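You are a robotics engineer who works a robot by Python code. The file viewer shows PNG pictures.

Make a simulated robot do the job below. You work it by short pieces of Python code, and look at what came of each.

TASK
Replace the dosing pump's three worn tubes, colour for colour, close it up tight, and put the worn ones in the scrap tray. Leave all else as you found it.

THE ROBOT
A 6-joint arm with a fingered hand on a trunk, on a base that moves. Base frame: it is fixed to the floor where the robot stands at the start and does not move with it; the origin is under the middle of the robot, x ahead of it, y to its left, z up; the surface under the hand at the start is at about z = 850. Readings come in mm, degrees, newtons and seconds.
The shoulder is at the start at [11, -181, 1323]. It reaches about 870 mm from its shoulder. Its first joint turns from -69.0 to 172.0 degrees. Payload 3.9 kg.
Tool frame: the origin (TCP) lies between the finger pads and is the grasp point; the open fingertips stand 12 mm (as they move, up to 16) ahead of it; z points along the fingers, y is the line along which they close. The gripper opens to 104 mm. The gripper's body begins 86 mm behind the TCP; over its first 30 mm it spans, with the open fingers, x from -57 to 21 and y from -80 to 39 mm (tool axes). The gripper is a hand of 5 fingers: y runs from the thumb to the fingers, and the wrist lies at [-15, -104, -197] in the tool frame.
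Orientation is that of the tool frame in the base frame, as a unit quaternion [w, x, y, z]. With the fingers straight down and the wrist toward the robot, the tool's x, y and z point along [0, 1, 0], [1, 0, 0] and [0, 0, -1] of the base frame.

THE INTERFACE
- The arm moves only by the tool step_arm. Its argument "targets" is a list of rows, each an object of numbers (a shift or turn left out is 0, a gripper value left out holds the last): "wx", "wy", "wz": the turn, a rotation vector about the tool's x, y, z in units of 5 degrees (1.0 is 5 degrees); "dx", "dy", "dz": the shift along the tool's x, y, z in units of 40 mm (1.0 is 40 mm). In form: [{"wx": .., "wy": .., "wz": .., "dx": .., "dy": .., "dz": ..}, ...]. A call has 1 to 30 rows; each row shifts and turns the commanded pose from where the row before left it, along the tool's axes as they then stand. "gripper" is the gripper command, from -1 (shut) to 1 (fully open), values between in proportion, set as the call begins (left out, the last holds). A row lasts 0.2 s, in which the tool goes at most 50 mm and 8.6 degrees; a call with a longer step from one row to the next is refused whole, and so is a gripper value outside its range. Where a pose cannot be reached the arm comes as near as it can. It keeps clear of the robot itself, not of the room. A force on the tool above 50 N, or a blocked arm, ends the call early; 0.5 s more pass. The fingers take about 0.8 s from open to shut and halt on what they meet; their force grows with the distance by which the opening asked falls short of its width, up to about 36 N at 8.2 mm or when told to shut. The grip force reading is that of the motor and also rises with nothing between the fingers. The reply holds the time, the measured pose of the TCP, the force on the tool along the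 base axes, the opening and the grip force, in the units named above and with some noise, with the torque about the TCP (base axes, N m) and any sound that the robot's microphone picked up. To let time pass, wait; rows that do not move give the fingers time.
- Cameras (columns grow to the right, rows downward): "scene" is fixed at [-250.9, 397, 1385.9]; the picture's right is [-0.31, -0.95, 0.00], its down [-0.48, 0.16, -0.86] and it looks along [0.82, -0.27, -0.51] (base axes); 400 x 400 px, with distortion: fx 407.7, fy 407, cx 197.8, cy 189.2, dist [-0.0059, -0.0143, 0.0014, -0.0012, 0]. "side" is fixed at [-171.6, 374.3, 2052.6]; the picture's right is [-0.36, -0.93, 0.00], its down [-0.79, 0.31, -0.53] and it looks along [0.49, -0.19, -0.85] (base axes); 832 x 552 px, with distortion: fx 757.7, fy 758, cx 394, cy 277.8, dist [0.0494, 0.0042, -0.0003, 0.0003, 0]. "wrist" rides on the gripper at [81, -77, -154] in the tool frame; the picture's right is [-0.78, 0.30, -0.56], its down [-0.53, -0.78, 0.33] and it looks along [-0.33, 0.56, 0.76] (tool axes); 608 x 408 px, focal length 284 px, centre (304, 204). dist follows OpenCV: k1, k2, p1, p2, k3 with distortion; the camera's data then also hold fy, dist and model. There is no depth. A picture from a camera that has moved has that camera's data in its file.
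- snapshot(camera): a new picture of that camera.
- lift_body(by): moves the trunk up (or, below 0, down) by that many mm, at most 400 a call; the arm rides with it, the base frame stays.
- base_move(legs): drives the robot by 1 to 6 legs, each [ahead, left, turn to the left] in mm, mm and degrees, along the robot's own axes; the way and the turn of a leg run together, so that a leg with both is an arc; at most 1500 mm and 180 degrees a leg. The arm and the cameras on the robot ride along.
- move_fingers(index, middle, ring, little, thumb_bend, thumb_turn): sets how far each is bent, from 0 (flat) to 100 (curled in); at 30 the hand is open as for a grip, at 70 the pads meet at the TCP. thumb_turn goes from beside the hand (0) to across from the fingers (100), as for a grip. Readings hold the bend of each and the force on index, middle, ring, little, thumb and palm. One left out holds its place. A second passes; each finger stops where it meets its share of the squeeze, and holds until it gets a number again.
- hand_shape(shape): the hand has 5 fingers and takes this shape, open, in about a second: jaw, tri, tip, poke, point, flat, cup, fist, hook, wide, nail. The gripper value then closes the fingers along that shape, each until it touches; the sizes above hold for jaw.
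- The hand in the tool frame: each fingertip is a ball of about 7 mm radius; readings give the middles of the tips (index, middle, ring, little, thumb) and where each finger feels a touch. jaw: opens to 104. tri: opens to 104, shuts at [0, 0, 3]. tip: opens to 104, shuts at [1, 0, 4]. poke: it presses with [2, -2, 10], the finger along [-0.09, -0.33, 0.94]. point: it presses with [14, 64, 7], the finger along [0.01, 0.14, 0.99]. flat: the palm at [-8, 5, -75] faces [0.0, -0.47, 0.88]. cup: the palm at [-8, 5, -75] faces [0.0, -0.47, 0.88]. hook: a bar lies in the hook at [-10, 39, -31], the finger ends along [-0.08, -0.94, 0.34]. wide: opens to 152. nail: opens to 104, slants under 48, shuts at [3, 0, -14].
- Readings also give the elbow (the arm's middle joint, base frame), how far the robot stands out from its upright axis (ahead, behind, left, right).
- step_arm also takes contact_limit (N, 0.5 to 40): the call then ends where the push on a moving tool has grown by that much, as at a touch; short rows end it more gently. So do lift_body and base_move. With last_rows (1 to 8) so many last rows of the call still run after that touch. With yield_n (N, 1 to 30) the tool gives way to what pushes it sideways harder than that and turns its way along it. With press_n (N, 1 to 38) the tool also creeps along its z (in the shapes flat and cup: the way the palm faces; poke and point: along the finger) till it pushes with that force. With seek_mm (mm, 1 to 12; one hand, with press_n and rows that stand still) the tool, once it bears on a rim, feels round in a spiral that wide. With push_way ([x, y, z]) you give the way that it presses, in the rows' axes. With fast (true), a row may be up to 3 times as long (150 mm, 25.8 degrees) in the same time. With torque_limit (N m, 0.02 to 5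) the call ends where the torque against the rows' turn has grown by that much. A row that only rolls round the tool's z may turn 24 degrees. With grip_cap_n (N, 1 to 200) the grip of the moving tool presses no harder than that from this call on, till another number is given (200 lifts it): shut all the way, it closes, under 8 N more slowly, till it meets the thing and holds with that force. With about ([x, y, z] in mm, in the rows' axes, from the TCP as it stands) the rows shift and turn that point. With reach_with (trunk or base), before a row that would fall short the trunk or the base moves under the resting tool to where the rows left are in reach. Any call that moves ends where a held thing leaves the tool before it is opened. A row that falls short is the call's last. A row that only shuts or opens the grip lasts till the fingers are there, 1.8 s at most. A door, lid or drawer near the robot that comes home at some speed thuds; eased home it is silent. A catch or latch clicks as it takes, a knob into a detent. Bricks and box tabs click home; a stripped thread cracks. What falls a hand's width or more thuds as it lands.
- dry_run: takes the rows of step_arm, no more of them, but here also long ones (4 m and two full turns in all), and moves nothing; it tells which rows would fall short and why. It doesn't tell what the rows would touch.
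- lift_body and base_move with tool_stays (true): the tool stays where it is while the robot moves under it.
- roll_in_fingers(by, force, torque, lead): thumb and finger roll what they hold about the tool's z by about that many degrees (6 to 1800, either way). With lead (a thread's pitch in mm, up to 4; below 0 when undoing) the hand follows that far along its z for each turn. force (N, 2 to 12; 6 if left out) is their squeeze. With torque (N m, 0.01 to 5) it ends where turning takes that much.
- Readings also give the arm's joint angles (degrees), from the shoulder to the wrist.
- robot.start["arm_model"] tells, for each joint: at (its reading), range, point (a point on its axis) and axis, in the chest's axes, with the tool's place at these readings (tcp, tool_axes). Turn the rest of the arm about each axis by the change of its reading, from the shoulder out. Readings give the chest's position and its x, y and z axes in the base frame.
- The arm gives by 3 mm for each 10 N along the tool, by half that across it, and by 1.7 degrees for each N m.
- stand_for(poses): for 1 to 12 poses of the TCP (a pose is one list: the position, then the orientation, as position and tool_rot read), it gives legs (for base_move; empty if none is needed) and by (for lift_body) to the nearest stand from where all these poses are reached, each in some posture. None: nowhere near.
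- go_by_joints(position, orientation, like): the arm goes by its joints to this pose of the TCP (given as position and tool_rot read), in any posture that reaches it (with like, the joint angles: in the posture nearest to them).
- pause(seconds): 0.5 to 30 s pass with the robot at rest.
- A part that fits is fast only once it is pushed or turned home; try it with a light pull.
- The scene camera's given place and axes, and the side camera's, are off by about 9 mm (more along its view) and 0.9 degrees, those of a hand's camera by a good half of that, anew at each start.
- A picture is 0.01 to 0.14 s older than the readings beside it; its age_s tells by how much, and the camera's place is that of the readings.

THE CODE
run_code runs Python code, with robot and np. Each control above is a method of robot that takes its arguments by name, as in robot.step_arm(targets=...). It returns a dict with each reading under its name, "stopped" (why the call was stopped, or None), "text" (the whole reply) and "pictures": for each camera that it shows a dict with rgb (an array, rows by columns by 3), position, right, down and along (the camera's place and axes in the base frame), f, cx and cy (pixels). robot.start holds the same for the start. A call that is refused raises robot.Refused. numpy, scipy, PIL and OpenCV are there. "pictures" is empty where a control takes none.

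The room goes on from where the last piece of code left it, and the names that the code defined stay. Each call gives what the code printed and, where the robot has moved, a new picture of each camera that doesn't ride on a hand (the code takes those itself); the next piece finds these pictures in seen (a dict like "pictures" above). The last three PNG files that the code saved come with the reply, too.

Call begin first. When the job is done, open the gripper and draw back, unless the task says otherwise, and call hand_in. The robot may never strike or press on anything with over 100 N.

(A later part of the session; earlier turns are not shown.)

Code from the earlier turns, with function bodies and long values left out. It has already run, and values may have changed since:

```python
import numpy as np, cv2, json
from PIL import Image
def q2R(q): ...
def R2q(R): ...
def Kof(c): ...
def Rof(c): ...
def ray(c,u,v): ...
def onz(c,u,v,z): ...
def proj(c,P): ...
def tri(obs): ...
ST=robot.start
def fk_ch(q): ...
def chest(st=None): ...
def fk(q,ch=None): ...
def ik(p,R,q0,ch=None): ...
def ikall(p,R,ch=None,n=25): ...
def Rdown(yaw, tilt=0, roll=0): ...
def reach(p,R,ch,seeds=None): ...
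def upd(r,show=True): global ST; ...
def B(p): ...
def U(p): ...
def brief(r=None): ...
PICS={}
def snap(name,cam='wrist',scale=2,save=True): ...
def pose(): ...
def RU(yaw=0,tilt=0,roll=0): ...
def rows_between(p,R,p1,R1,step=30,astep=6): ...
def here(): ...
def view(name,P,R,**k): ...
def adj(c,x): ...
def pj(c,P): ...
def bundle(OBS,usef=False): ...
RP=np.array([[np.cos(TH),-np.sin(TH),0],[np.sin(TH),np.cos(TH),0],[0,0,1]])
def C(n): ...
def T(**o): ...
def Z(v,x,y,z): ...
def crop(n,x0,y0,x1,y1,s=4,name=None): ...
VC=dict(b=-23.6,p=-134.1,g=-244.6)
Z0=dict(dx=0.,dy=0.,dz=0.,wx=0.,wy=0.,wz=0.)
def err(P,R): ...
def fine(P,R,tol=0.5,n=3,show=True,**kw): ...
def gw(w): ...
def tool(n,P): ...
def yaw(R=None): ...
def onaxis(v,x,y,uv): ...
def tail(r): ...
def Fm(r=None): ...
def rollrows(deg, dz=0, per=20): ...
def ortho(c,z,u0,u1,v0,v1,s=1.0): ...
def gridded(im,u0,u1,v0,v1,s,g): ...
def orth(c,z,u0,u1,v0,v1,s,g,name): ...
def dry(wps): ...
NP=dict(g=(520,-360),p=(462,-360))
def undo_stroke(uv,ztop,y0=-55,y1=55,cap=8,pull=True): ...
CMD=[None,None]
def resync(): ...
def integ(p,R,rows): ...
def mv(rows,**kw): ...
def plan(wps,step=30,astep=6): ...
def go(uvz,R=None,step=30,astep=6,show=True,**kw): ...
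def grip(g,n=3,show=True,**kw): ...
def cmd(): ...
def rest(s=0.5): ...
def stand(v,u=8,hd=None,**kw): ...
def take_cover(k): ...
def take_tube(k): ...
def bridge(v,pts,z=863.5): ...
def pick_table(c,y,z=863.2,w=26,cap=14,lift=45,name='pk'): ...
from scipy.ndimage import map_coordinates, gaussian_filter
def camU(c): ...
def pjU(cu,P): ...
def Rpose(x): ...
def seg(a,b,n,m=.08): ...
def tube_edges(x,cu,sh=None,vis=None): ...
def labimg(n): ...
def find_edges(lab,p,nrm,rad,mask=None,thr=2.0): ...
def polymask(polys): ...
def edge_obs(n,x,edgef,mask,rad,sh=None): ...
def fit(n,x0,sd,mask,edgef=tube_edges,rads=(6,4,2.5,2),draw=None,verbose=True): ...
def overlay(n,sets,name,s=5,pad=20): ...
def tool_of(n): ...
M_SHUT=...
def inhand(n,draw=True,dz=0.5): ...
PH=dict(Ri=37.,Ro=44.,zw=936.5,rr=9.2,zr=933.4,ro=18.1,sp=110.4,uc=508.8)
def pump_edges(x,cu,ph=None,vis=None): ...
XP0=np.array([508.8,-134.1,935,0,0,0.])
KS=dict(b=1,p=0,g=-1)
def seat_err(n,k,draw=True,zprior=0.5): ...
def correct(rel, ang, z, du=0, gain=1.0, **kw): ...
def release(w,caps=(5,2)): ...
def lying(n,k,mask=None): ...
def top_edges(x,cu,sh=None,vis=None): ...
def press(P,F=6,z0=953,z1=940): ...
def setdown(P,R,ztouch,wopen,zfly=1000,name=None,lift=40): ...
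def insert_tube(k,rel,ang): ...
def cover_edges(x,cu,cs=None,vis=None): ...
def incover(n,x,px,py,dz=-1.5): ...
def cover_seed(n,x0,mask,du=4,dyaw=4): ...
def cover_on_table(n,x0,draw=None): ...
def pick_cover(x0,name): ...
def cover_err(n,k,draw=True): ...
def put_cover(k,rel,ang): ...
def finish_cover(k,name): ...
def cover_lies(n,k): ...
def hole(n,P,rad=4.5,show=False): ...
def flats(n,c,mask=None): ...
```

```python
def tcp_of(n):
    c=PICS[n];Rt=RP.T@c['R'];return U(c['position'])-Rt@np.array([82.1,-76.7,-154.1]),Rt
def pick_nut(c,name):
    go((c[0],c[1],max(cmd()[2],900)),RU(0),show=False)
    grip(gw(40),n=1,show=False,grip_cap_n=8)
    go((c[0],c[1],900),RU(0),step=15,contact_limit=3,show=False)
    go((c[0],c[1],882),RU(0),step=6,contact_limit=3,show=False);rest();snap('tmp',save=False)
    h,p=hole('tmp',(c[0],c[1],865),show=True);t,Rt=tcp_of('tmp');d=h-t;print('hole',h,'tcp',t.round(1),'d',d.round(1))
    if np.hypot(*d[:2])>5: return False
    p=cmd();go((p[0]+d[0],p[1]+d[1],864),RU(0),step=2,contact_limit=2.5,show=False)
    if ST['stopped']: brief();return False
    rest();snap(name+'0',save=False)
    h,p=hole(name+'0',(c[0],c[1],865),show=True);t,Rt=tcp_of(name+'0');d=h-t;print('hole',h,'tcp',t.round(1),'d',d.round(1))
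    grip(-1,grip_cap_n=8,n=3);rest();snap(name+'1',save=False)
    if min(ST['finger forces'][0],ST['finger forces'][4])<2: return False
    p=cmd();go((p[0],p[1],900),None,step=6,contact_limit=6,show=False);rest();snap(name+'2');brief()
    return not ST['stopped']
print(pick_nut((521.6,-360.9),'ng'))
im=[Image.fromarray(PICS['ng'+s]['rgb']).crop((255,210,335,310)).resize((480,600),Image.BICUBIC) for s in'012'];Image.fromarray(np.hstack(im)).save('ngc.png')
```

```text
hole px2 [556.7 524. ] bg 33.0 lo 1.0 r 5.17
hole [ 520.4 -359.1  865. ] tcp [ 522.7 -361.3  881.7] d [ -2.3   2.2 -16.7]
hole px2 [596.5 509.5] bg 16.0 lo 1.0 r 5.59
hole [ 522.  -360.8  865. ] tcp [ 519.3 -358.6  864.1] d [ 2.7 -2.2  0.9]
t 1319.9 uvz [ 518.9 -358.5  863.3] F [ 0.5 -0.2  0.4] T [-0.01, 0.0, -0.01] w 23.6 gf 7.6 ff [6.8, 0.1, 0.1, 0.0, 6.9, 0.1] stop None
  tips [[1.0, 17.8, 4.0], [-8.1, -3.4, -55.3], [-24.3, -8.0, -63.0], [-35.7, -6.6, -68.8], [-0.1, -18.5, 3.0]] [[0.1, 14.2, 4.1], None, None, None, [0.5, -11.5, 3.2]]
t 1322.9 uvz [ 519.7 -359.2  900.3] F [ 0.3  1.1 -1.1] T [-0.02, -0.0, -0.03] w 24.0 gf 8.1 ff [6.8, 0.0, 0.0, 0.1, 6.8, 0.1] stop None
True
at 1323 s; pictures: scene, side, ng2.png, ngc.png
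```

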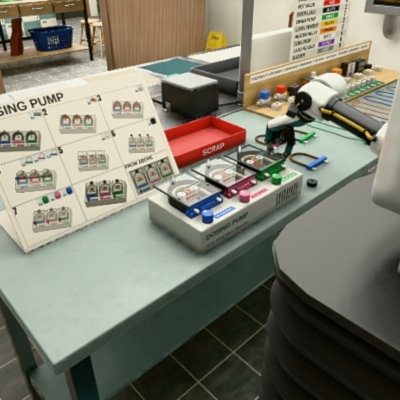

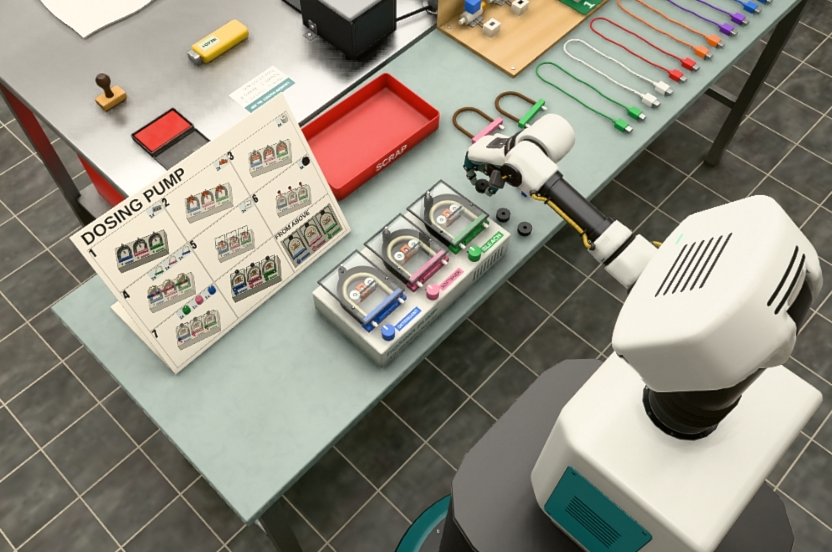

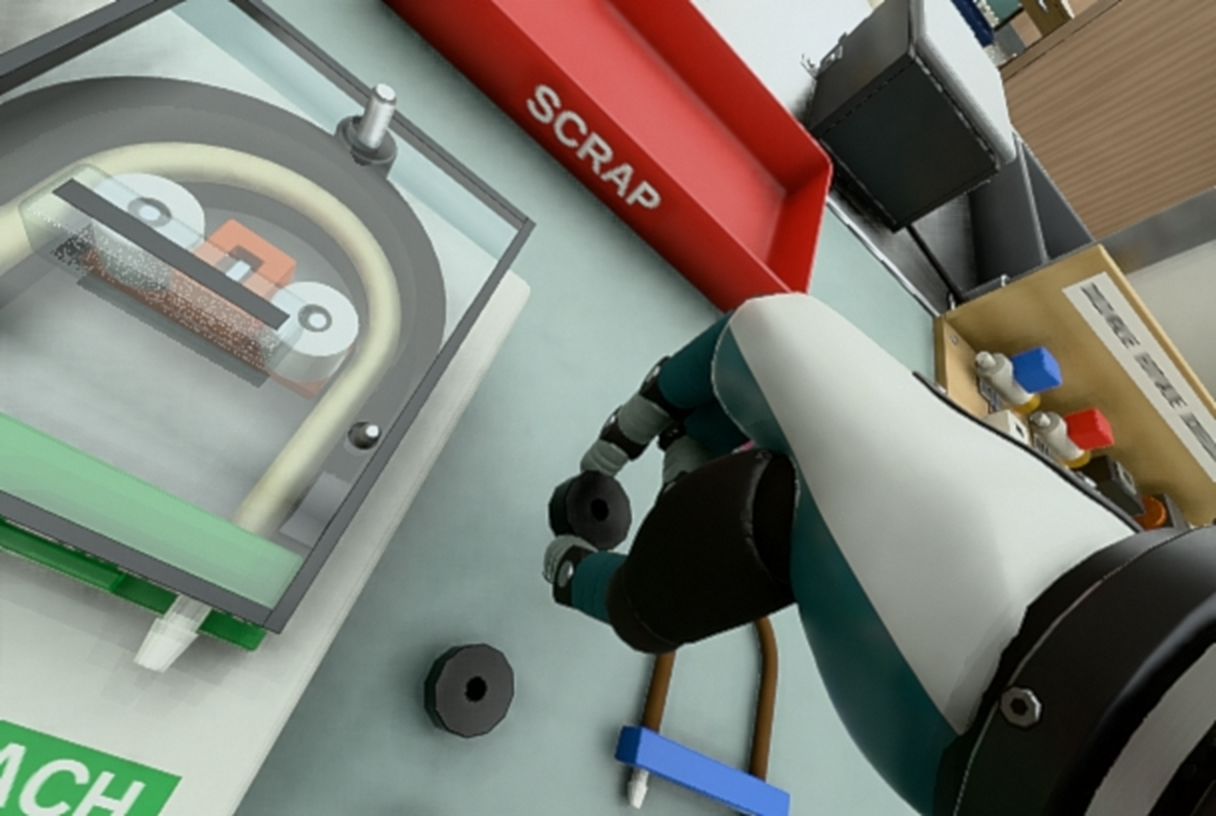

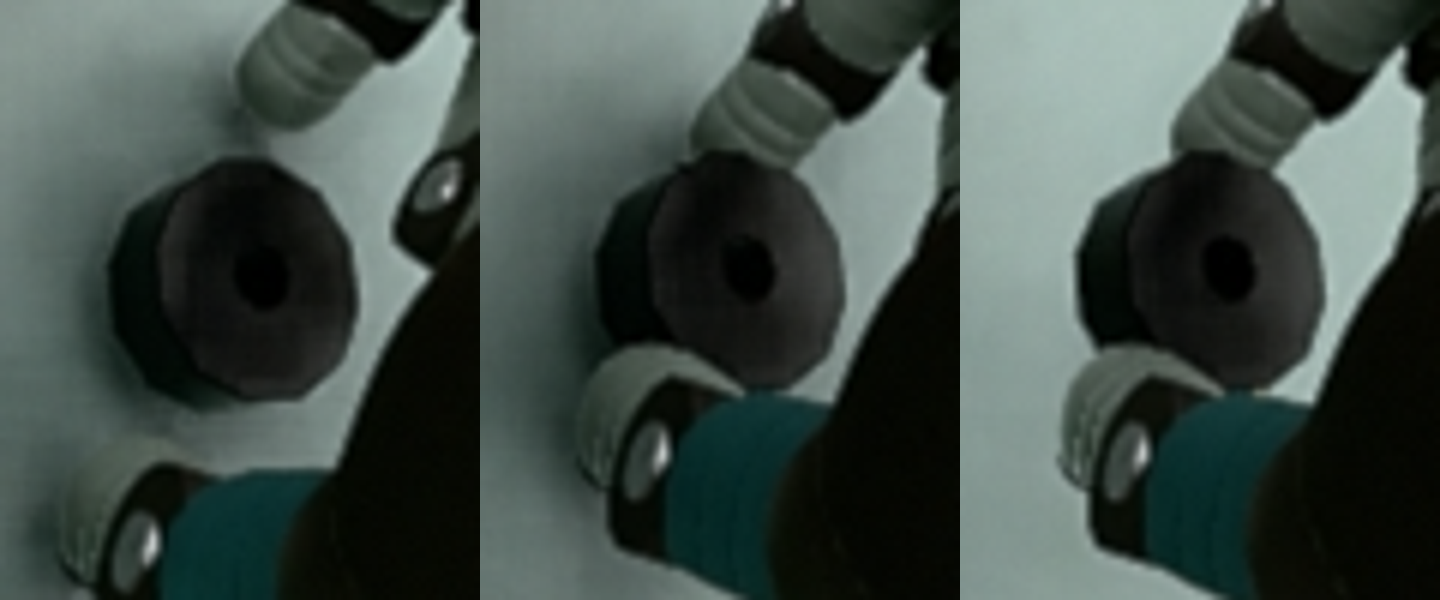

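```python
print(XP0,PH,KS)
def gam(n,box,s=8,g=.5):
    a=PICS[n]['rgb'][box[1]:box[3],box[0]:box[2]];a=(255*(a/255.)**g).astype(np.uint8);return cv2.resize(a,None,fx=s,fy=s,interpolation=cv2.INTER_CUBIC)
Image.fromarray(np.vstack([np.hstack([gam(n,(260,215,330,295),5) for n in r]) for r in(['tmp','ng1','ng2','t7'],['t8','t9','t13','t14'])])).save('x.png')
```

```text
[ 508.8 -134.1  935.     0.     0.     0. ] {'Ri': np.float64(37.02928463694614), 'Ro': np.float64(44.28760145149752), 'zw': np.float64(936.3071136774388), 'rr': np.float64(9.355202080429004), 'zr': 933.4, 'ro': np.float64(18.149853849088547), 'sp': np.float64(110.81329662229074), 'uc': 508.8} {'b': 1, 'p': 0, 'g': -1}
at 1323 s; pictures: x.png
```

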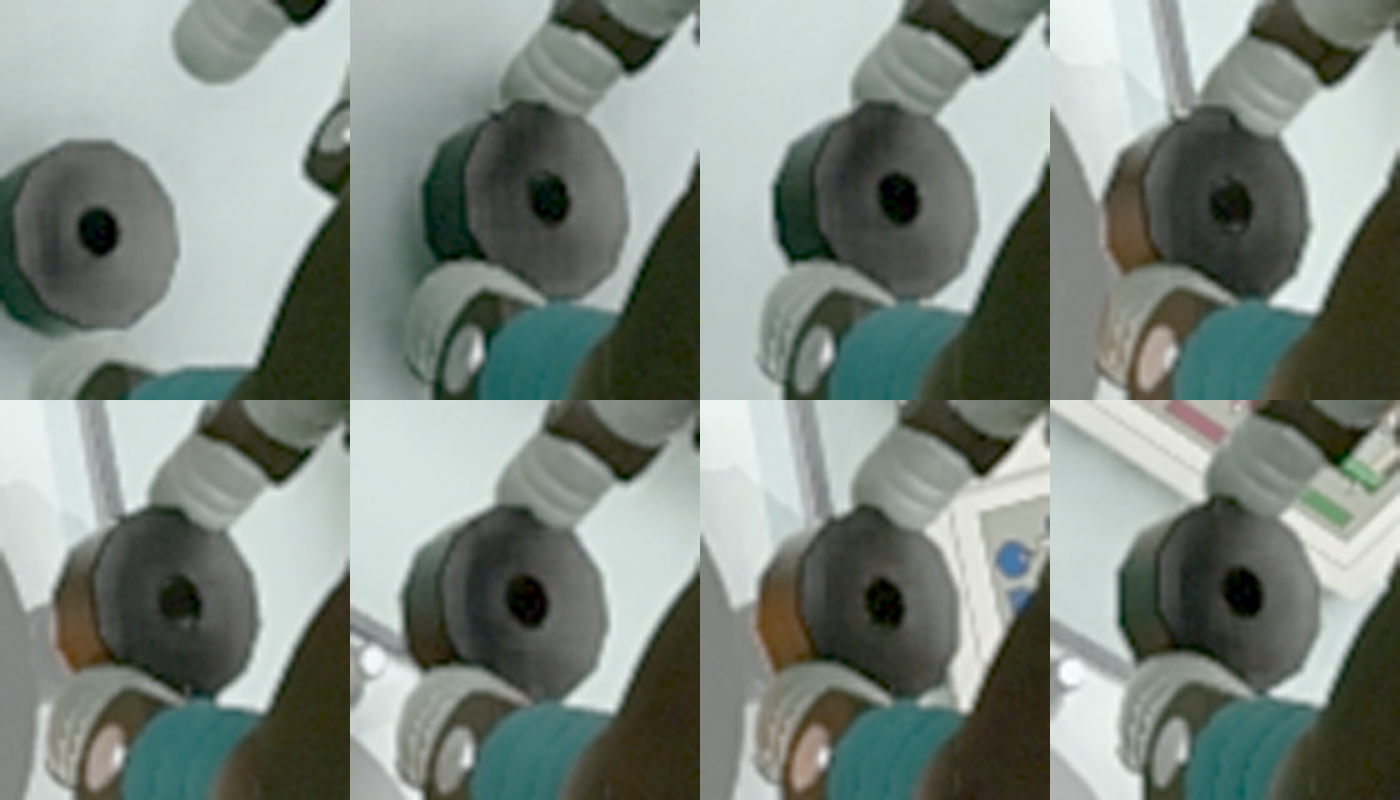

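```python
def holepx(n,p,rad=9,show=False):
    g=np.sqrt(PICS[n]['rgb'].astype(float).mean(2));yy,xx=np.mgrid[:g.shape[0],:g.shape[1]]+.5
    gs=cv2.GaussianBlur(g,(0,0),1.8)
    i=np.argmin(np.where(np.hypot(xx-p[0],yy-p[1])<rad,gs,1e9));p=np.array([xx.flat[i],yy.flat[i]])
    for it in range(4):
        r=np.hypot(xx-p[0],yy-p[1]);bg=np.percentile(g[(r>6.5)&(r<8.5)],10);lo=g[r<2.5].mean()
        w=np.clip(((bg-g)/(bg-lo+1e-6)-.15)/.4,0,1)*(r<7)
        p=np.array([(w*xx).sum(),(w*yy).sum()])/w.sum()
    if show: print('hole px2',(p*2).round(1),'bg',bg.round(1),'lo',lo.round(1),'r',np.sqrt(w.sum()/np.pi).round(2))
    return p
def hole(n,P,rad=9,show=False):
    p=holepx(n,pjU(camU(C(n)),np.array(P,float))[0],rad,show);return Z(n,p[0]*2,p[1]*2,P[2]),p
def ray_tool(n,p):
    t,Rt=tcp_of(n);cu=camU(C(n));d=cu[1].T@np.r_[(p-[304,204])/cu[2],1]
    return Rt.T@(cu[0]-t),Rt.T@d
def nut_in_tool(n,y=None,z=None):
    p=holepx(n,(296,256),8);o,d=ray_tool(n,p)
    s=(y-o[1])/d[1] if y is not None else (z-o[2])/d[2]
    return o+s*d
for n in['tmp','ng0']: print(n,hole(n,(521.6,-360.9,865),show=True)[0],tcp_of(n)[0].round(1))
for n in['ng1','ng2','t7','t8','t9','t13','t14']: print(n,(holepx(n,(296,256),8)*2).round(1),nut_in_tool(n,y=0).round(1),nut_in_tool(n,y=1).round(1),nut_in_tool(n,z=-1).round(1),tcp_of(n)[0].round(1))
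print(ST['fingertips'],ST['touch'])
```

```text
hole px2 [559.2 522.9] bg 4.4 lo 0.7 r 4.33
tmp [ 521.2 -359.8  865. ] [ 522.7 -361.3  881.7]
hole px2 [597.4 511.8] bg 3.0 lo 0.7 r 4.78
ng0 [ 521.5 -361.4  865. ] [ 519.3 -358.6  864.1]
ng1 [599.4 509.9] [-0.1  0.  -7. ] [-1.1  1.  -5. ] [-3.2  3.1 -1. ] [ 519.3 -358.6  864.1]
ng2 [599.4 509.7] [-0.4  0.  -6.8] [-1.5  1.  -4.8] [-3.5  3.  -1. ] [ 520.5 -359.5  901. ]
t7 [592.3 512.2] [ 0.   0.  -3.2] [-1.   1.  -1.2] [-1.1  1.1 -1. ] [ 558.9 -243.9  958.6]
t8 [591.8 510. ] [ 0.3  0.  -2.1] [-0.7  1.  -0.1] [-0.2  0.5 -1. ] [ 558.7 -243.4  964.3]
t9 [590.6 510.3] [ 1.4  0.  -2.4] [ 0.4  1.  -0.4] [ 0.7  0.7 -1. ] [ 556.6 -243.8  999.8]
t13 [593.7 511.8] [-0.   0.  -3.3] [-1.1  1.  -1.4] [-1.2  1.2 -1. ] [558.1 -23.4 963.7]
t14 [597.  506.9] [ 1.4  0.  -7.2] [ 0.4  1.  -5.2] [-1.8  3.2 -1. ] [ 559.4  -22.7 1000.6]
[[1.0, 17.8, 4.0], [-8.3, -3.3, -58.1], [-24.9, -4.6, -64.6], [-36.8, -6.0, -69.3], [-0.1, -18.5, 3.0]] [[0.0, 14.0, 4.2], None, None, None, [0.1, -12.2, 4.0]]
at 1323 s; pictures: none, as the robot has not moved
```

```python
p=cmd();go((p[0],p[1],872),None,step=8,contact_limit=3,show=False)
go((p[0],p[1],858),None,step=.8,contact_limit=1.8,show=False);rest();print(here(),Fm())
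release(40);rest()
def centre_on(zt,ztcp,c,yo=1.0,tol=.5,R=None):
    for i in range(4):
        rest();snap('tmp',save=False)
        h,p=hole('tmp',(c[0],c[1],zt),show=False);t,Rt=tcp_of('tmp');d=h-(t+Rt@[0,yo,0]);print('hole',h,'tcp',t.round(1),'d',d.round(1))
        if np.hypot(*d[:2])<tol*1.5 and abs(t[2]-ztcp)<1: return True
        if np.hypot(*d[:2])>6: return False
        p=cmd();go((p[0]+.8*d[0],p[1]+.8*d[1],ztcp),R,step=1.5,contact_limit=2.5,show=False)
        if ST['stopped']: brief();return False
    return True
print(centre_on(865,864,(521.5,-361)))
snap('ng0',save=False)
grip(-1,grip_cap_n=8,n=3);rest();snap('ng1',save=False)
p=cmd();go((p[0],p[1],900),None,step=6,contact_limit=6,show=False);rest();snap('ng2',save=False);brief()
for n in['ng0','ng1','ng2']: print(n,(holepx(n,(296,256),8)*2).round(1),nut_in_tool(n,y=1).round(1),nut_in_tool(n,z=-1).round(1),tcp_of(n)[0].round(1))
Image.fromarray(np.hstack([gam(n,(260,215,330,295),6) for n in['ng0','ng1','ng2']])).save('x.png')
```

```text
[ 518.4 -361.   862.9] [ 0.5 -0.1  0.3]
eased [2.2, 0.0, 0.0, 0.0, 2.4, 0.0] [ 0.  -0.6  1.8]
hole [ 523.1 -360.5  865. ] tcp [ 520.4 -357.5  862.3] d [ 1.7 -2.9  2.7]
  (pose off by [ 2.7  2.4 -1.8] )
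hole [ 521.4 -360.8  865. ] tcp [ 520.3 -360.6  863.4] d [ 0.1 -0.3  1.6]
True
t 1337.2 uvz [ 521.5 -361.2  863.1] F [-0.2 -0.2 -1.1] T [-0.06, -0.01, 0.02] w 23.3 gf 7.7 ff [7.1, 0.0, 0.0, 0.0, 7.1, 0.0] stop None
  tips [[1.3, 18.3, 4.3], [-8.2, -3.7, -55.8], [-24.3, -6.9, -63.2], [-35.6, -7.4, -68.6], [0.9, -18.5, 2.6]] [[0.0, 12.6, 4.6], None, None, None, [0.8, -13.1, 2.9]]
t 1340.2 uvz [ 521.8 -361.4  901.7] F [0.2 0.1 0.7] T [-0.02, 0.02, -0.01] w 23.3 gf 8.1 ff [7.1, 0.1, 0.0, 0.1, 7.0, 0.0] stop None
ng0 [592.3 510.5] [-0.2  1.  -1.7] [-0.5  1.3 -1. ] [ 520.3 -360.6  863.4]
ng1 [592.8 507.8] [ 0.9  1.  -3.6] [-0.4  2.3 -1. ] [ 520.4 -360.6  863.4]
ng2 [592.7 507.2] [ 1.2  1.  -3.5] [-0.1  2.3 -1. ] [ 520.7 -361.5  902.6]
at 1340 s; pictures: scene, side, x.png
```

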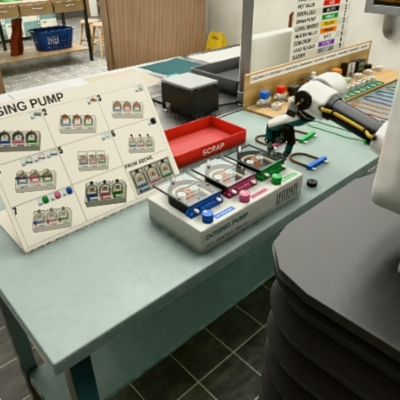

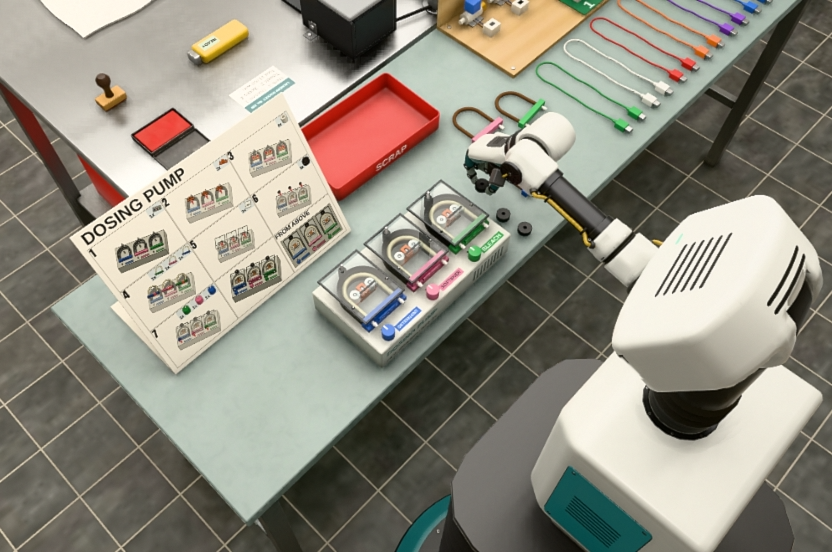

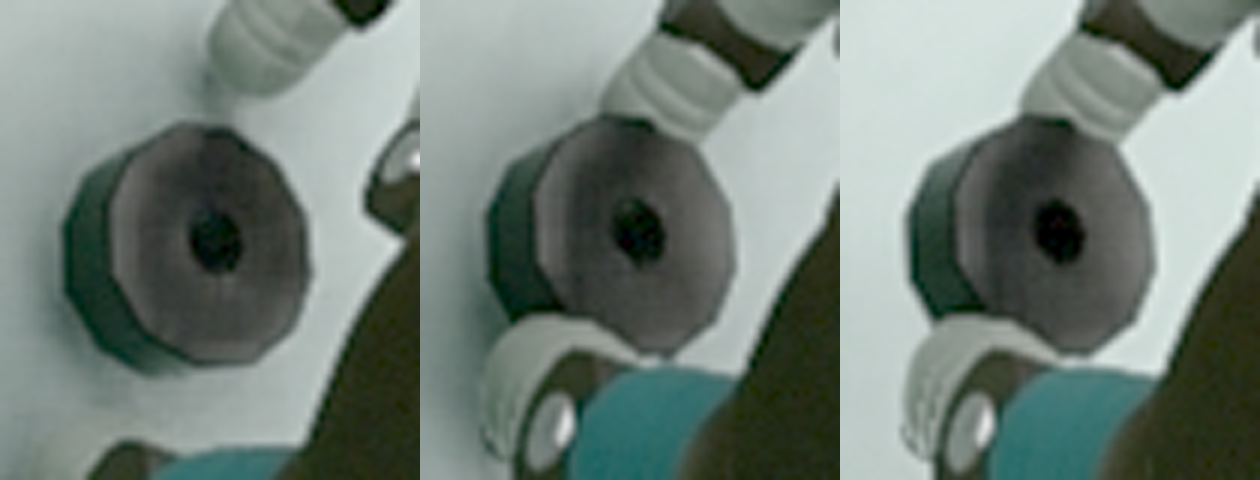

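```python
p=cmd();go((p[0],p[1],1000),RU(0),step=20,show=False)
go((556.2,-244.7,1000),RU(0),step=15,show=False);rest();snap('s1',save=False)
go((556.2,-244.7,990),RU(0),step=4,contact_limit=3);rest();snap('s2')
def pumpfit(n,mask=None,draw=None):
    return fit(n,XP0+[0,0,.6,0,0,0],(1.5,1.5,1,.2,.2,.2),M_SHUT if mask is None else mask,edgef=pump_edges,rads=(3,2,1.5),verbose=False,draw=draw)
def studfit(n,k,**kw):
    xp=pumpfit(n,**kw);return xp[:3]+Rpose(xp)@[49.7,KS[k]*PH['sp'],954-935.6]
for n,k in[('s1','g'),('s2','g'),('t7','g'),('t8','g'),('t9','g'),('t13','b')]:
    s=studfit(n,k);t,Rt=tcp_of(n);print(n,s.round(1),'stud in tool',(Rt.T@(s-t)).round(1),'px',(pjU(camU(C(n)),s)*2).round(1), 'nut',nut_in_tool(n,z=-1.5).round(1))
Image.fromarray(np.hstack([gam(n,(240,225,330,305),6,.8) for n in['s1','s2']])).save('x.png')
```

```text
t 1345.8 uvz [ 557.1 -243.7  990.5] F [ 0.5 -0.1  0.1] T [-0.01, 0.0, -0.01] w 22.6 gf 8.0 ff [6.7, 0.0, 0.0, 0.0, 6.7, 0.1] stop None
s1 [ 557.5 -244.2  955.1] stud in tool [-1.   1.6 47.3] px [[528.8 534. ]] nut [ 1.1  1.4 -1.5]
s2 [ 558.2 -244.9  954.4] stud in tool [-0.9  1.4 37.3] px [[539.7 528.4]] nut [-0.1  1.3 -1.5]
t7 [ 558.6 -244.2  954. ] stud in tool [ 0.  -0.4  4.6] px [[579.5 517.7]] nut [-0.8  0.8 -1.5]
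t8 [ 558.1 -244.5  952.3] stud in tool [-0.2 -1.2 12.1] px [[569.9 521.5]] nut [ 0.   0.3 -1.5]
t9 [ 557.5 -244.9  953.8] stud in tool [-1.1  0.5 45.9] px [[529.9 535.6]] nut [ 1.   0.5 -1.5]
t13 [557.5 -23.6 955.2] stud in tool [ 0.4 -0.6  8.5] px [[573.6 519.3]] nut [-1.   0.9 -1.5]
at 1346 s; pictures: scene, side, s2.png, x.png
```

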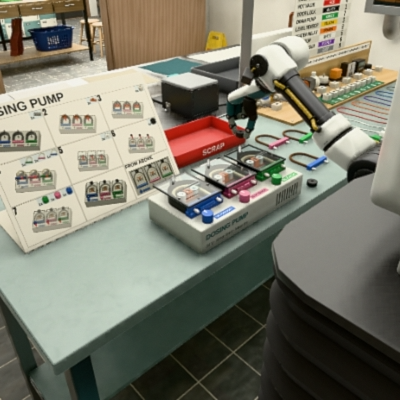

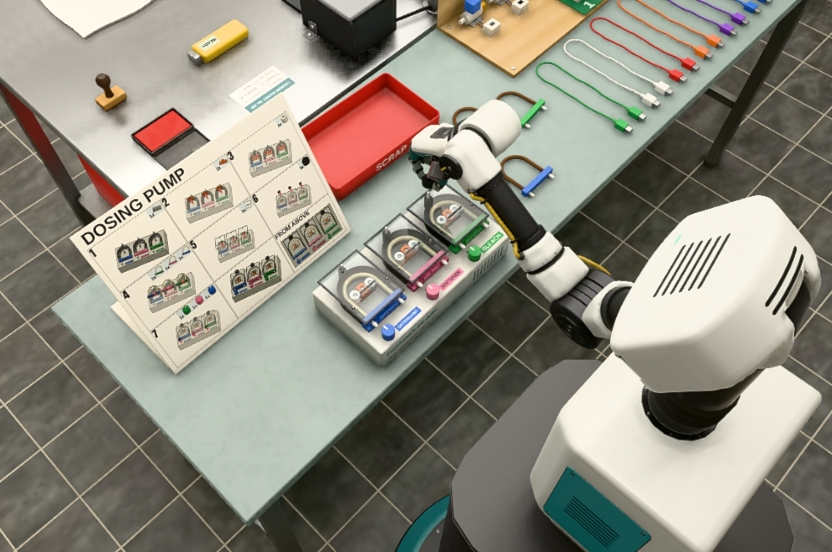

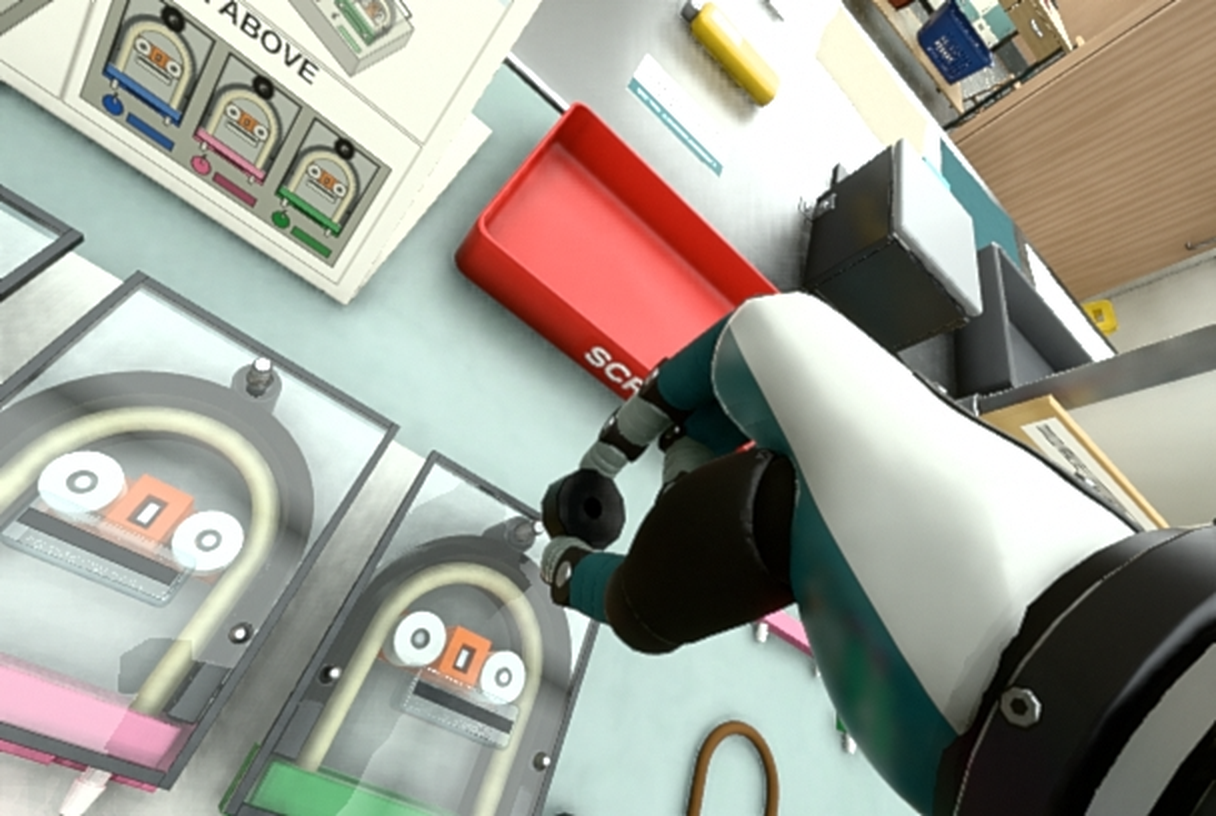

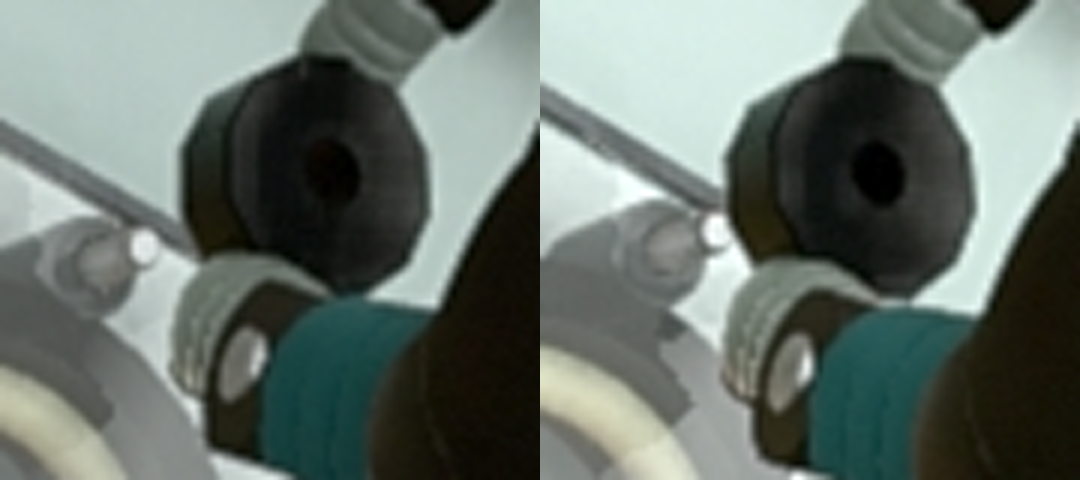

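```python
for n,px in(('s1',(528,532.3)),('s2',(538.3,527))):
    s=studfit(n,'g');print(Z(n,px[0],px[1],s[2])-s)
SOFF=np.array([.7,.1,0])
def nut_err(k,nt,n='tmp'):
    rest();snap(n,save=False);s=studfit(n,k)+SOFF;t,Rt=tcp_of(n);b=t+Rt@(np.array(nt)+[0,0,15]);d=s-b
    print('stud-nutbottom',d.round(2),'tcp',here(),'F',Fm(),'tilt',(np.degrees(Rt[:2,2])).round(1));return d
def nut_on(k,nt):
    d=nut_err(k,nt)
    for i in range(5):
        p=cmd();go((p[0]+.8*d[0],p[1]+.8*d[1],p[2]+d[2]+3.5+.6*(i%2)),RU(0),step=2,contact_limit=2,show=False)
        if ST['stopped']: brief();return False
        d=nut_err(k,nt)
        if np.hypot(*d[:2])<.5 and i>0: break
    p=cmd();go((p[0]+.5*d[0],p[1]+.5*d[1],p[2]+d[2]-11),RU(0),step=.6,contact_limit=1.6,show=False);print(ST['stopped'])
    return nut_err(k,nt,'s3')
d=nut_on('g',(0,1.7,-1.5));brief()
Image.fromarray(np.hstack([gam(n,(240,215,330,305),6,.6) for n in['tmp','s3']])).save('x.png')
```

```text
[0.4 0.6 0. ]
[0.2 0.8 0. ]
stud-nutbottom [  0.7  -1.3 -23.8] tcp [ 556.6 -243.5  990.5] F [ 0.3  0.2 -0.7] tilt [0.1 0.1]
stud-nutbottom [-0.3 -0.2 -3.9] tcp [ 556.9 -245.3  971.3] F [ 0.3 -0.1 -0.2] tilt [ 0.2 -0. ]
stud-nutbottom [-0.1 -0.6 -3.8] tcp [ 556.8 -245.3  971.3] F [-0.1  0.1  0.1] tilt [0.1 0.1]
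stud-nutbottom [ 0.1  0.9 -3.9] tcp [ 556.4 -245.7  969.7] F [0.4 0.2 0.1] tilt [ 0.2 -0. ]
stud-nutbottom [ 0.4 -0.2 -3.9] tcp [ 556.8 -245.5  971.3] F [-0.2  0.3  0.1] tilt [0.1 0.1]
stopped in row 13: the force on the tool changed by as much as was asked; the commanded pose now lies on the row's line, as far along as the tool got
stud-nutbottom [0.4 0.2 1.9] tcp [ 555.8 -245.1  965.8] F [-0.1  0.4  0.6] tilt [0.1 0.1]
t 1356.7 uvz [ 555.8 -245.1  965.8] F [-0.6 -0.3 -0.7] T [0.04, -0.01, -0.01] w 21.9 gf 7.8 ff [7.5, 0.1, 0.0, 0.0, 7.3, 0.1] stop None
at 1357 s; pictures: scene, side, x.png
```

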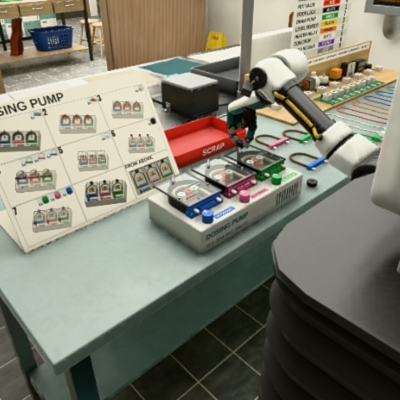

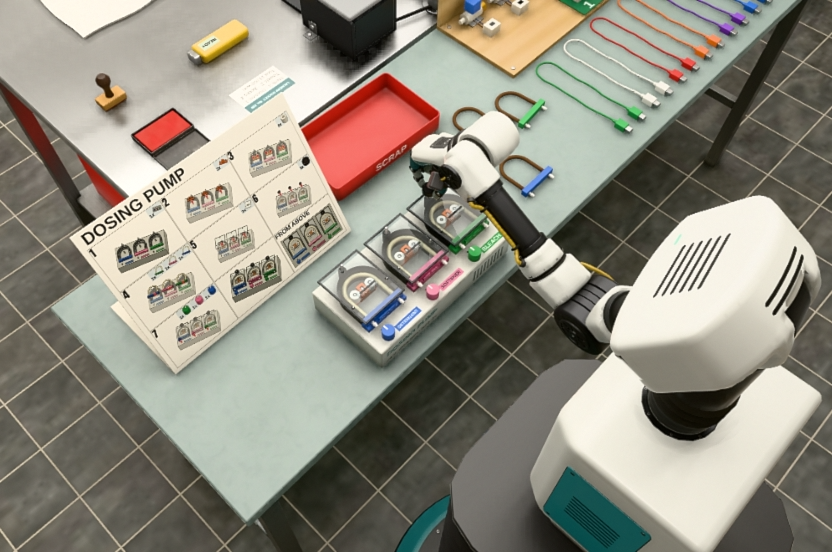

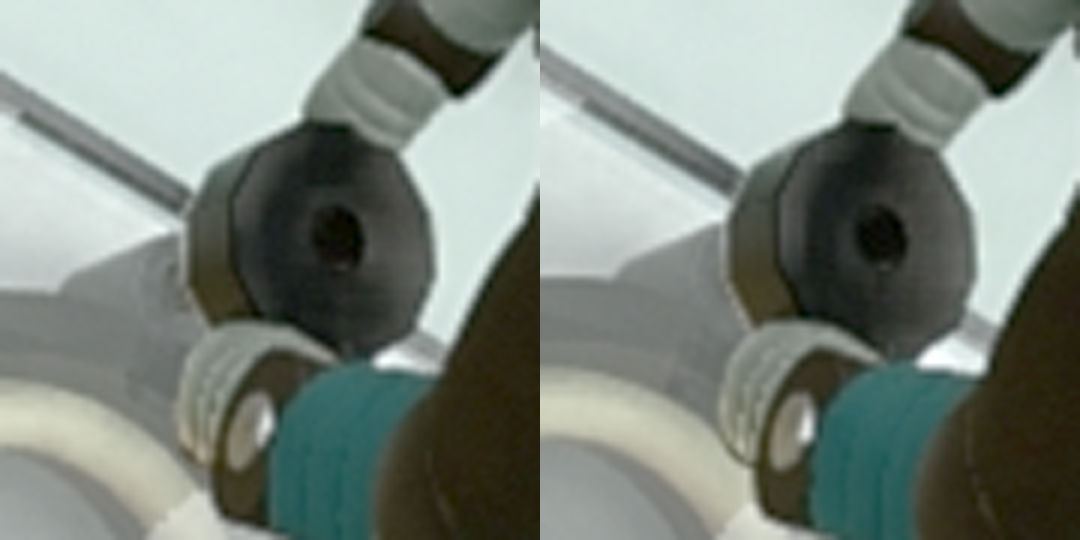

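```python
def creep(nmax,fz=2.0,dz=.6):
    for i in range(nmax):
        mv([dict(dz=dz/40)]+[dict(Z0)]*4);F=Fm();print(here(),F,np.round(U(np.array(ST['torque'])*1000)))
        if F[2]>fz or np.hypot(*F[:2])>2.5: return True
    return False
creep(14)
d=nut_err('g',(0,1.7,-1.5),'s4')
Image.fromarray(np.hstack([gam(n,(240,215,330,305),6,.6) for n in['s3','s4']])).save('x.png')
```

```text
[ 555.9 -245.2  965.8] [ 0.1 -0.1  0.3] [-55.  47.  20.]
[ 555.7 -244.9  965.7] [ 0.3 -0.1  0.1] [  2. -45.  20.]
[ 555.5 -245.   965.7] [1.5 0.1 0.6] [ 17.  14. -40.]
[ 556.8 -244.7  964.9] [ 1.9 -0.   1.3] [-30. -41.   0.]
[ 556.9 -244.6  964.6] [ 1.6 -0.   3.4] [ 19. -31. -10.]
stud-nutbottom [ 0.8 -0.3  2.7] tcp [ 556.9 -244.5  964.5] F [ 1.8 -0.2  2.6] tilt [ 0.2 -0. ]
at 1363 s; pictures: scene, side, x.png
```

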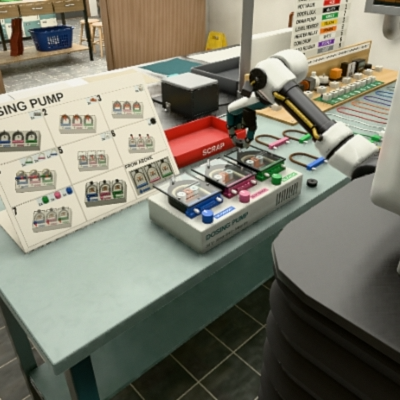

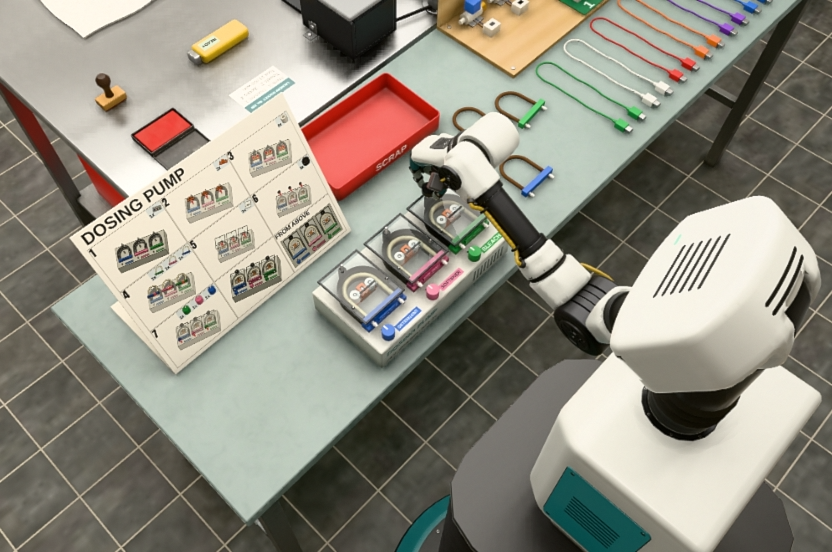

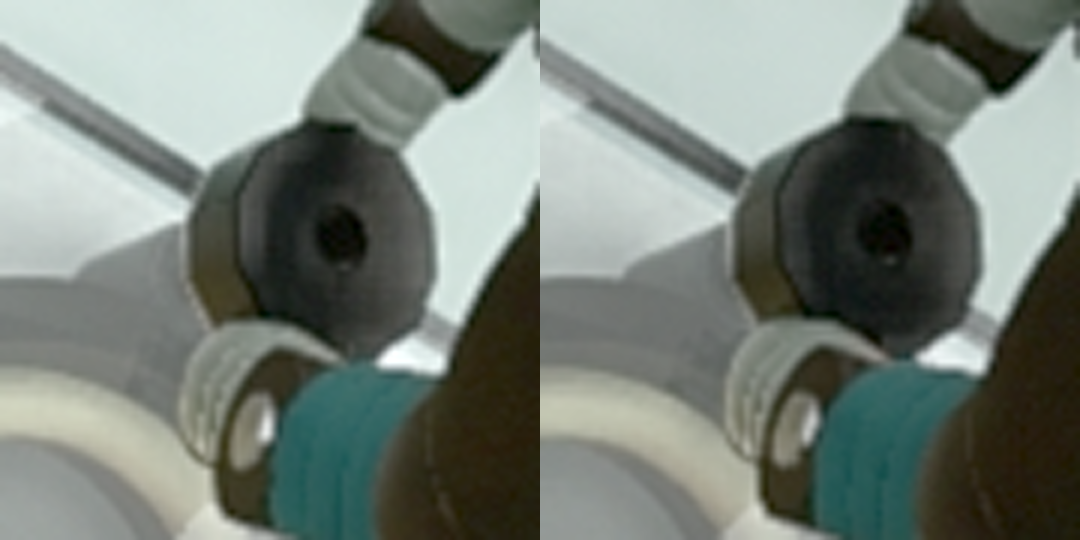

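```python
def nudge(du,dv,dz,n=4):
    d=CMD[1].T@(RP@np.array([du,dv,dz],float))/40
    mv([dict(dx=float(d[0]),dy=float(d[1]),dz=float(d[2]))]+[dict(Z0)]*n);F=Fm();print('nudge',np.round([du,dv,dz],2).tolist(),here(),F);return F
F=nudge(.6,0,.2)
for i in range(12):
    lat=np.where(abs(F[:2])>.6,np.clip(F[:2]*.25,-.5,.5),0)
    F=nudge(lat[0],lat[1],-.6 if F[2]<1.8 else 0)
    if F[2]>2.2 and np.hypot(*F[:2])<.7: break
d=nut_err('g',(0,1.7,-1.5),'s5')
Image.fromarray(np.hstack([gam(n,(240,215,330,305),6,.6) for n in['s4','s5']])).save('x.png')
```

```text
nudge [0.6, 0.0, 0.2] [ 557.2 -244.8  964.5] [ 1.3 -0.2  2.7]
nudge [0.33, 0.0, 0.0] [ 556.3 -245.8  964.2] [0.9 0.1 2.7]
nudge [0.22, 0.0, 0.0] [ 556.4 -245.9  964.1] [1.  0.2 2.4]
nudge [0.24, 0.0, 0.0] [ 557.1 -246.4  962.9] [ 0.6  0.4 -0.1]
nudge [0.0, 0.0, -0.6] [ 557.2 -246.2  963.1] [ 0.1  0.5 -0.3]
nudge [0.0, 0.0, -0.6] [ 556.7 -246.6  961.8] [0.1 0.7 0.4]
nudge [0.0, 0.18, -0.6] [ 556.8 -246.7  961.7] [0.2 0.5 0.3]
nudge [0.0, 0.0, -0.6] [ 557.  -245.   960.3] [0.8 0.4 0.2]
nudge [0.21, 0.0, -0.6] [ 558.  -246.5  960. ] [ 0.1  0.4 -0.1]
nudge [0.0, 0.0, -0.6] [ 558.  -246.5  960. ] [ 0.3  0.4 -0.1]
nudge [0.0, 0.0, -0.6] [ 556.4 -246.2  958.1] [ 1.   0.3 -0.1]
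nudge [0.25, 0.0, -0.6] [ 557.6 -245.2  958.4] [ 0.1  1.  -0.1]
nudge [0.0, 0.24, -0.6] [ 557.  -245.7  955.7] [ 1.2  0.9 -0.5]
stud-nutbottom [-0.2  0.1 10.1] tcp [ 556.9 -245.6  955.7] F [ 1.3  0.9 -0. ] tilt [0.1 0.1]
at 1378 s; pictures: scene, side, x.png
```

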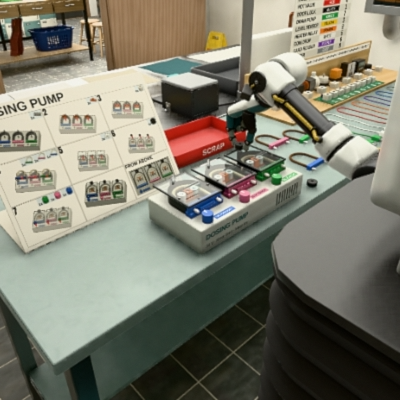

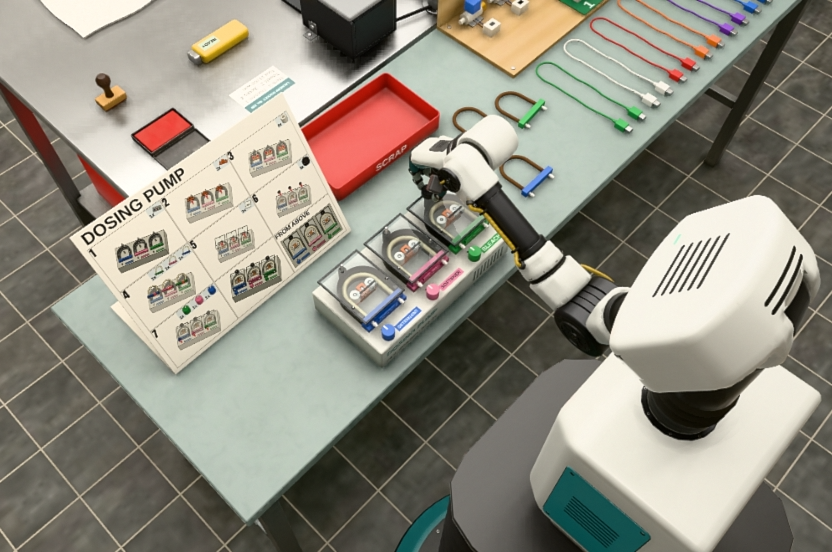

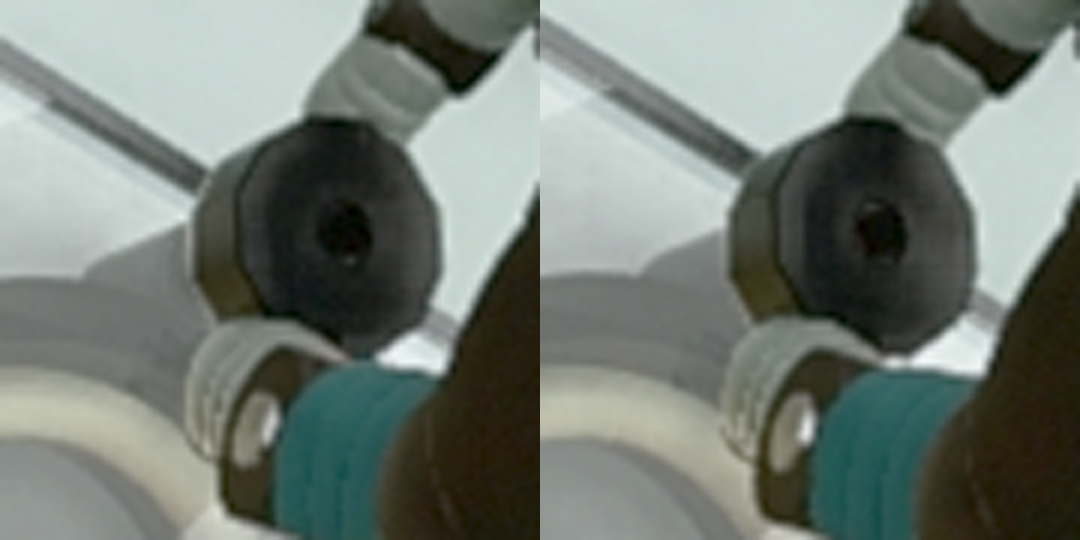

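```python
for i in range(8):
    lat=np.where(abs(F[:2])>.6,np.clip(F[:2]*.25,-.5,.5),0)
    F=nudge(lat[0],lat[1],-.5 if F[2]<1.5 else 0)
    if F[2]>1.5 and np.hypot(*F[:2])<.9: break
d=nut_err('g',(0,1.7,-1.5),'s6');brief();print(ST['fingertips'],ST['touch'],nut_in_tool('s6',y=1))
print(dry([(cmd(),RU(-55)),(cmd(),RU(55))]))
```

```text
nudge [0.3, 0.22, -0.5] [ 557.5 -245.5  955.8] [-0.2  0.1 -0.1]
nudge [0.0, 0.0, -0.5] [ 557.6 -245.4  955.8] [-0.8 -0.4 -0.2]
nudge [-0.21, 0.0, -0.5] [ 557.3 -245.2  955.4] [ 0.4 -0.8  0.9]
nudge [0.0, -0.19, -0.5] [ 557.3 -245.2  955.4] [ 1.1 -0.7  1.2]
nudge [0.27, -0.18, -0.5] [ 557.7 -246.2  956.8] [ 0.4 -0.4  3.4]
stud-nutbottom [-0.8  0.1 10.7] tcp [ 557.7 -246.2  956.8] F [ 1.3 -0.6  3.4] tilt [ 0.2 -0. ]
t 1384.2 uvz [ 557.7 -246.2  956.8] F [ 1.  -0.1  4. ] T [0.0, -0.02, 0.01] w 22.2 gf 8.1 ff [7.9, 0.1, 0.0, 0.1, 6.8, 0.0] stop None
[[-0.6, 17.4, 4.1], [-8.1, -3.0, -59.1], [-25.1, -3.6, -65.7], [-37.3, -4.6, -70.3], [0.8, -18.6, 2.5]] [[0.5, 12.9, 3.6], None, None, None, [1.4, -13.3, 3.0]] [ 0.1  1.  -3.5]
every row is in reach
at 1384 s; pictures: scene, side
```

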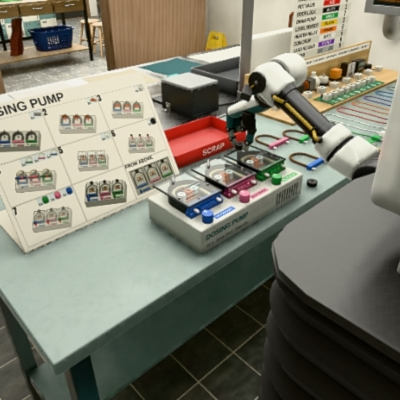

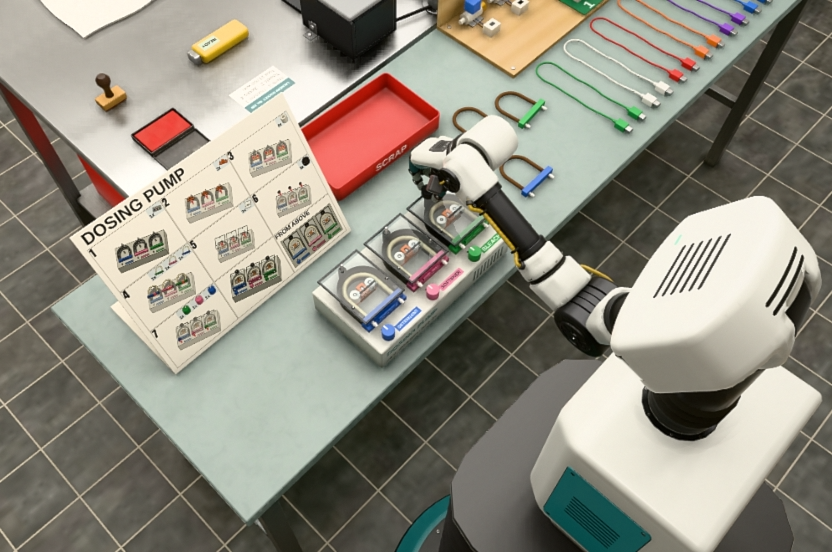

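```python
def tq(): return ST.get('mean torque',ST['torque'])[2]
print([k for k in ST.keys() if k!='text'])
mv(rollrows(55,per=14)+[dict(Z0)]*3);brief();print(Fm(),yaw())
mv(rollrows(-55,per=14)+[dict(Z0)]*3,torque_limit=.15);brief();print(Fm(),yaw())
mv(rollrows(-55,per=14)+[dict(Z0)]*3,torque_limit=.15);brief();print(Fm(),yaw());print(ST['fingertips'],ST['touch'])
for i in range(4):
    F=nudge(0,0,.8)
    if F[2]<-1.5: break
snap('s7')
```

```text
['stopped', 'time', 'position', 'tool_rot', 'force', 'mean force', 'torque', 'gripper_width', 'finger_force', 'shape', 'bend', 'finger forces', 'fingertips', 'touch', 'joint angles', 'elbow', 'trunk travel left (down, up)', 'robot x, y, heading', 'stands out', 'chest position', 'chest axes', 'pictures']
t 1385.8 uvz [ 555.7 -242.3  955.4] F [-6.1  5.5  2.6] T [0.0, 0.0, -0.24] w 23.5 gf 8.3 ff [7.9, 0.0, 0.0, 0.0, 13.4, 0.0] stop None
[-5.3  5.   2. ] 54.55716078600038
t 1387.3 uvz [ 558.  -240.2  956.2] F [ 0.9 10.4  1.3] T [-0.01, 0.0, 0.02] w 22.4 gf 8.2 ff [10.4, 0.1, 0.0, 0.0, 7.8, 0.1] stop None
[ 0.  10.2  1. ] 0.05782523783377414
t 1388.8 uvz [ 561.9 -242.1  954.7] F [12.3  3.7 -0.2] T [0.02, -0.05, 0.05] w 23.5 gf 7.8 ff [11.2, 0.1, 0.0, 0.0, 7.3, 0.0] stop None
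[10.5  4.7 -0.5] -54.94466187727239
[[1.3, 16.9, 3.2], [-8.1, -3.0, -59.1], [-25.1, -3.6, -65.7], [-37.3, -4.6, -70.3], [0.8, -17.5, 2.0]] [[-1.1, 12.7, 2.2], None, None, None, [-1.1, -12.9, 2.2]]
nudge [0.0, 0.0, 0.8] [ 562.1 -241.8  954.7] [ 9.7  3.5 -0.4]
nudge [0.0, 0.0, 0.8] [ 562.  -242.   954.9] [ 9.8  3.9 -1.9]
at 1391 s; pictures: scene, side, s7.png
```

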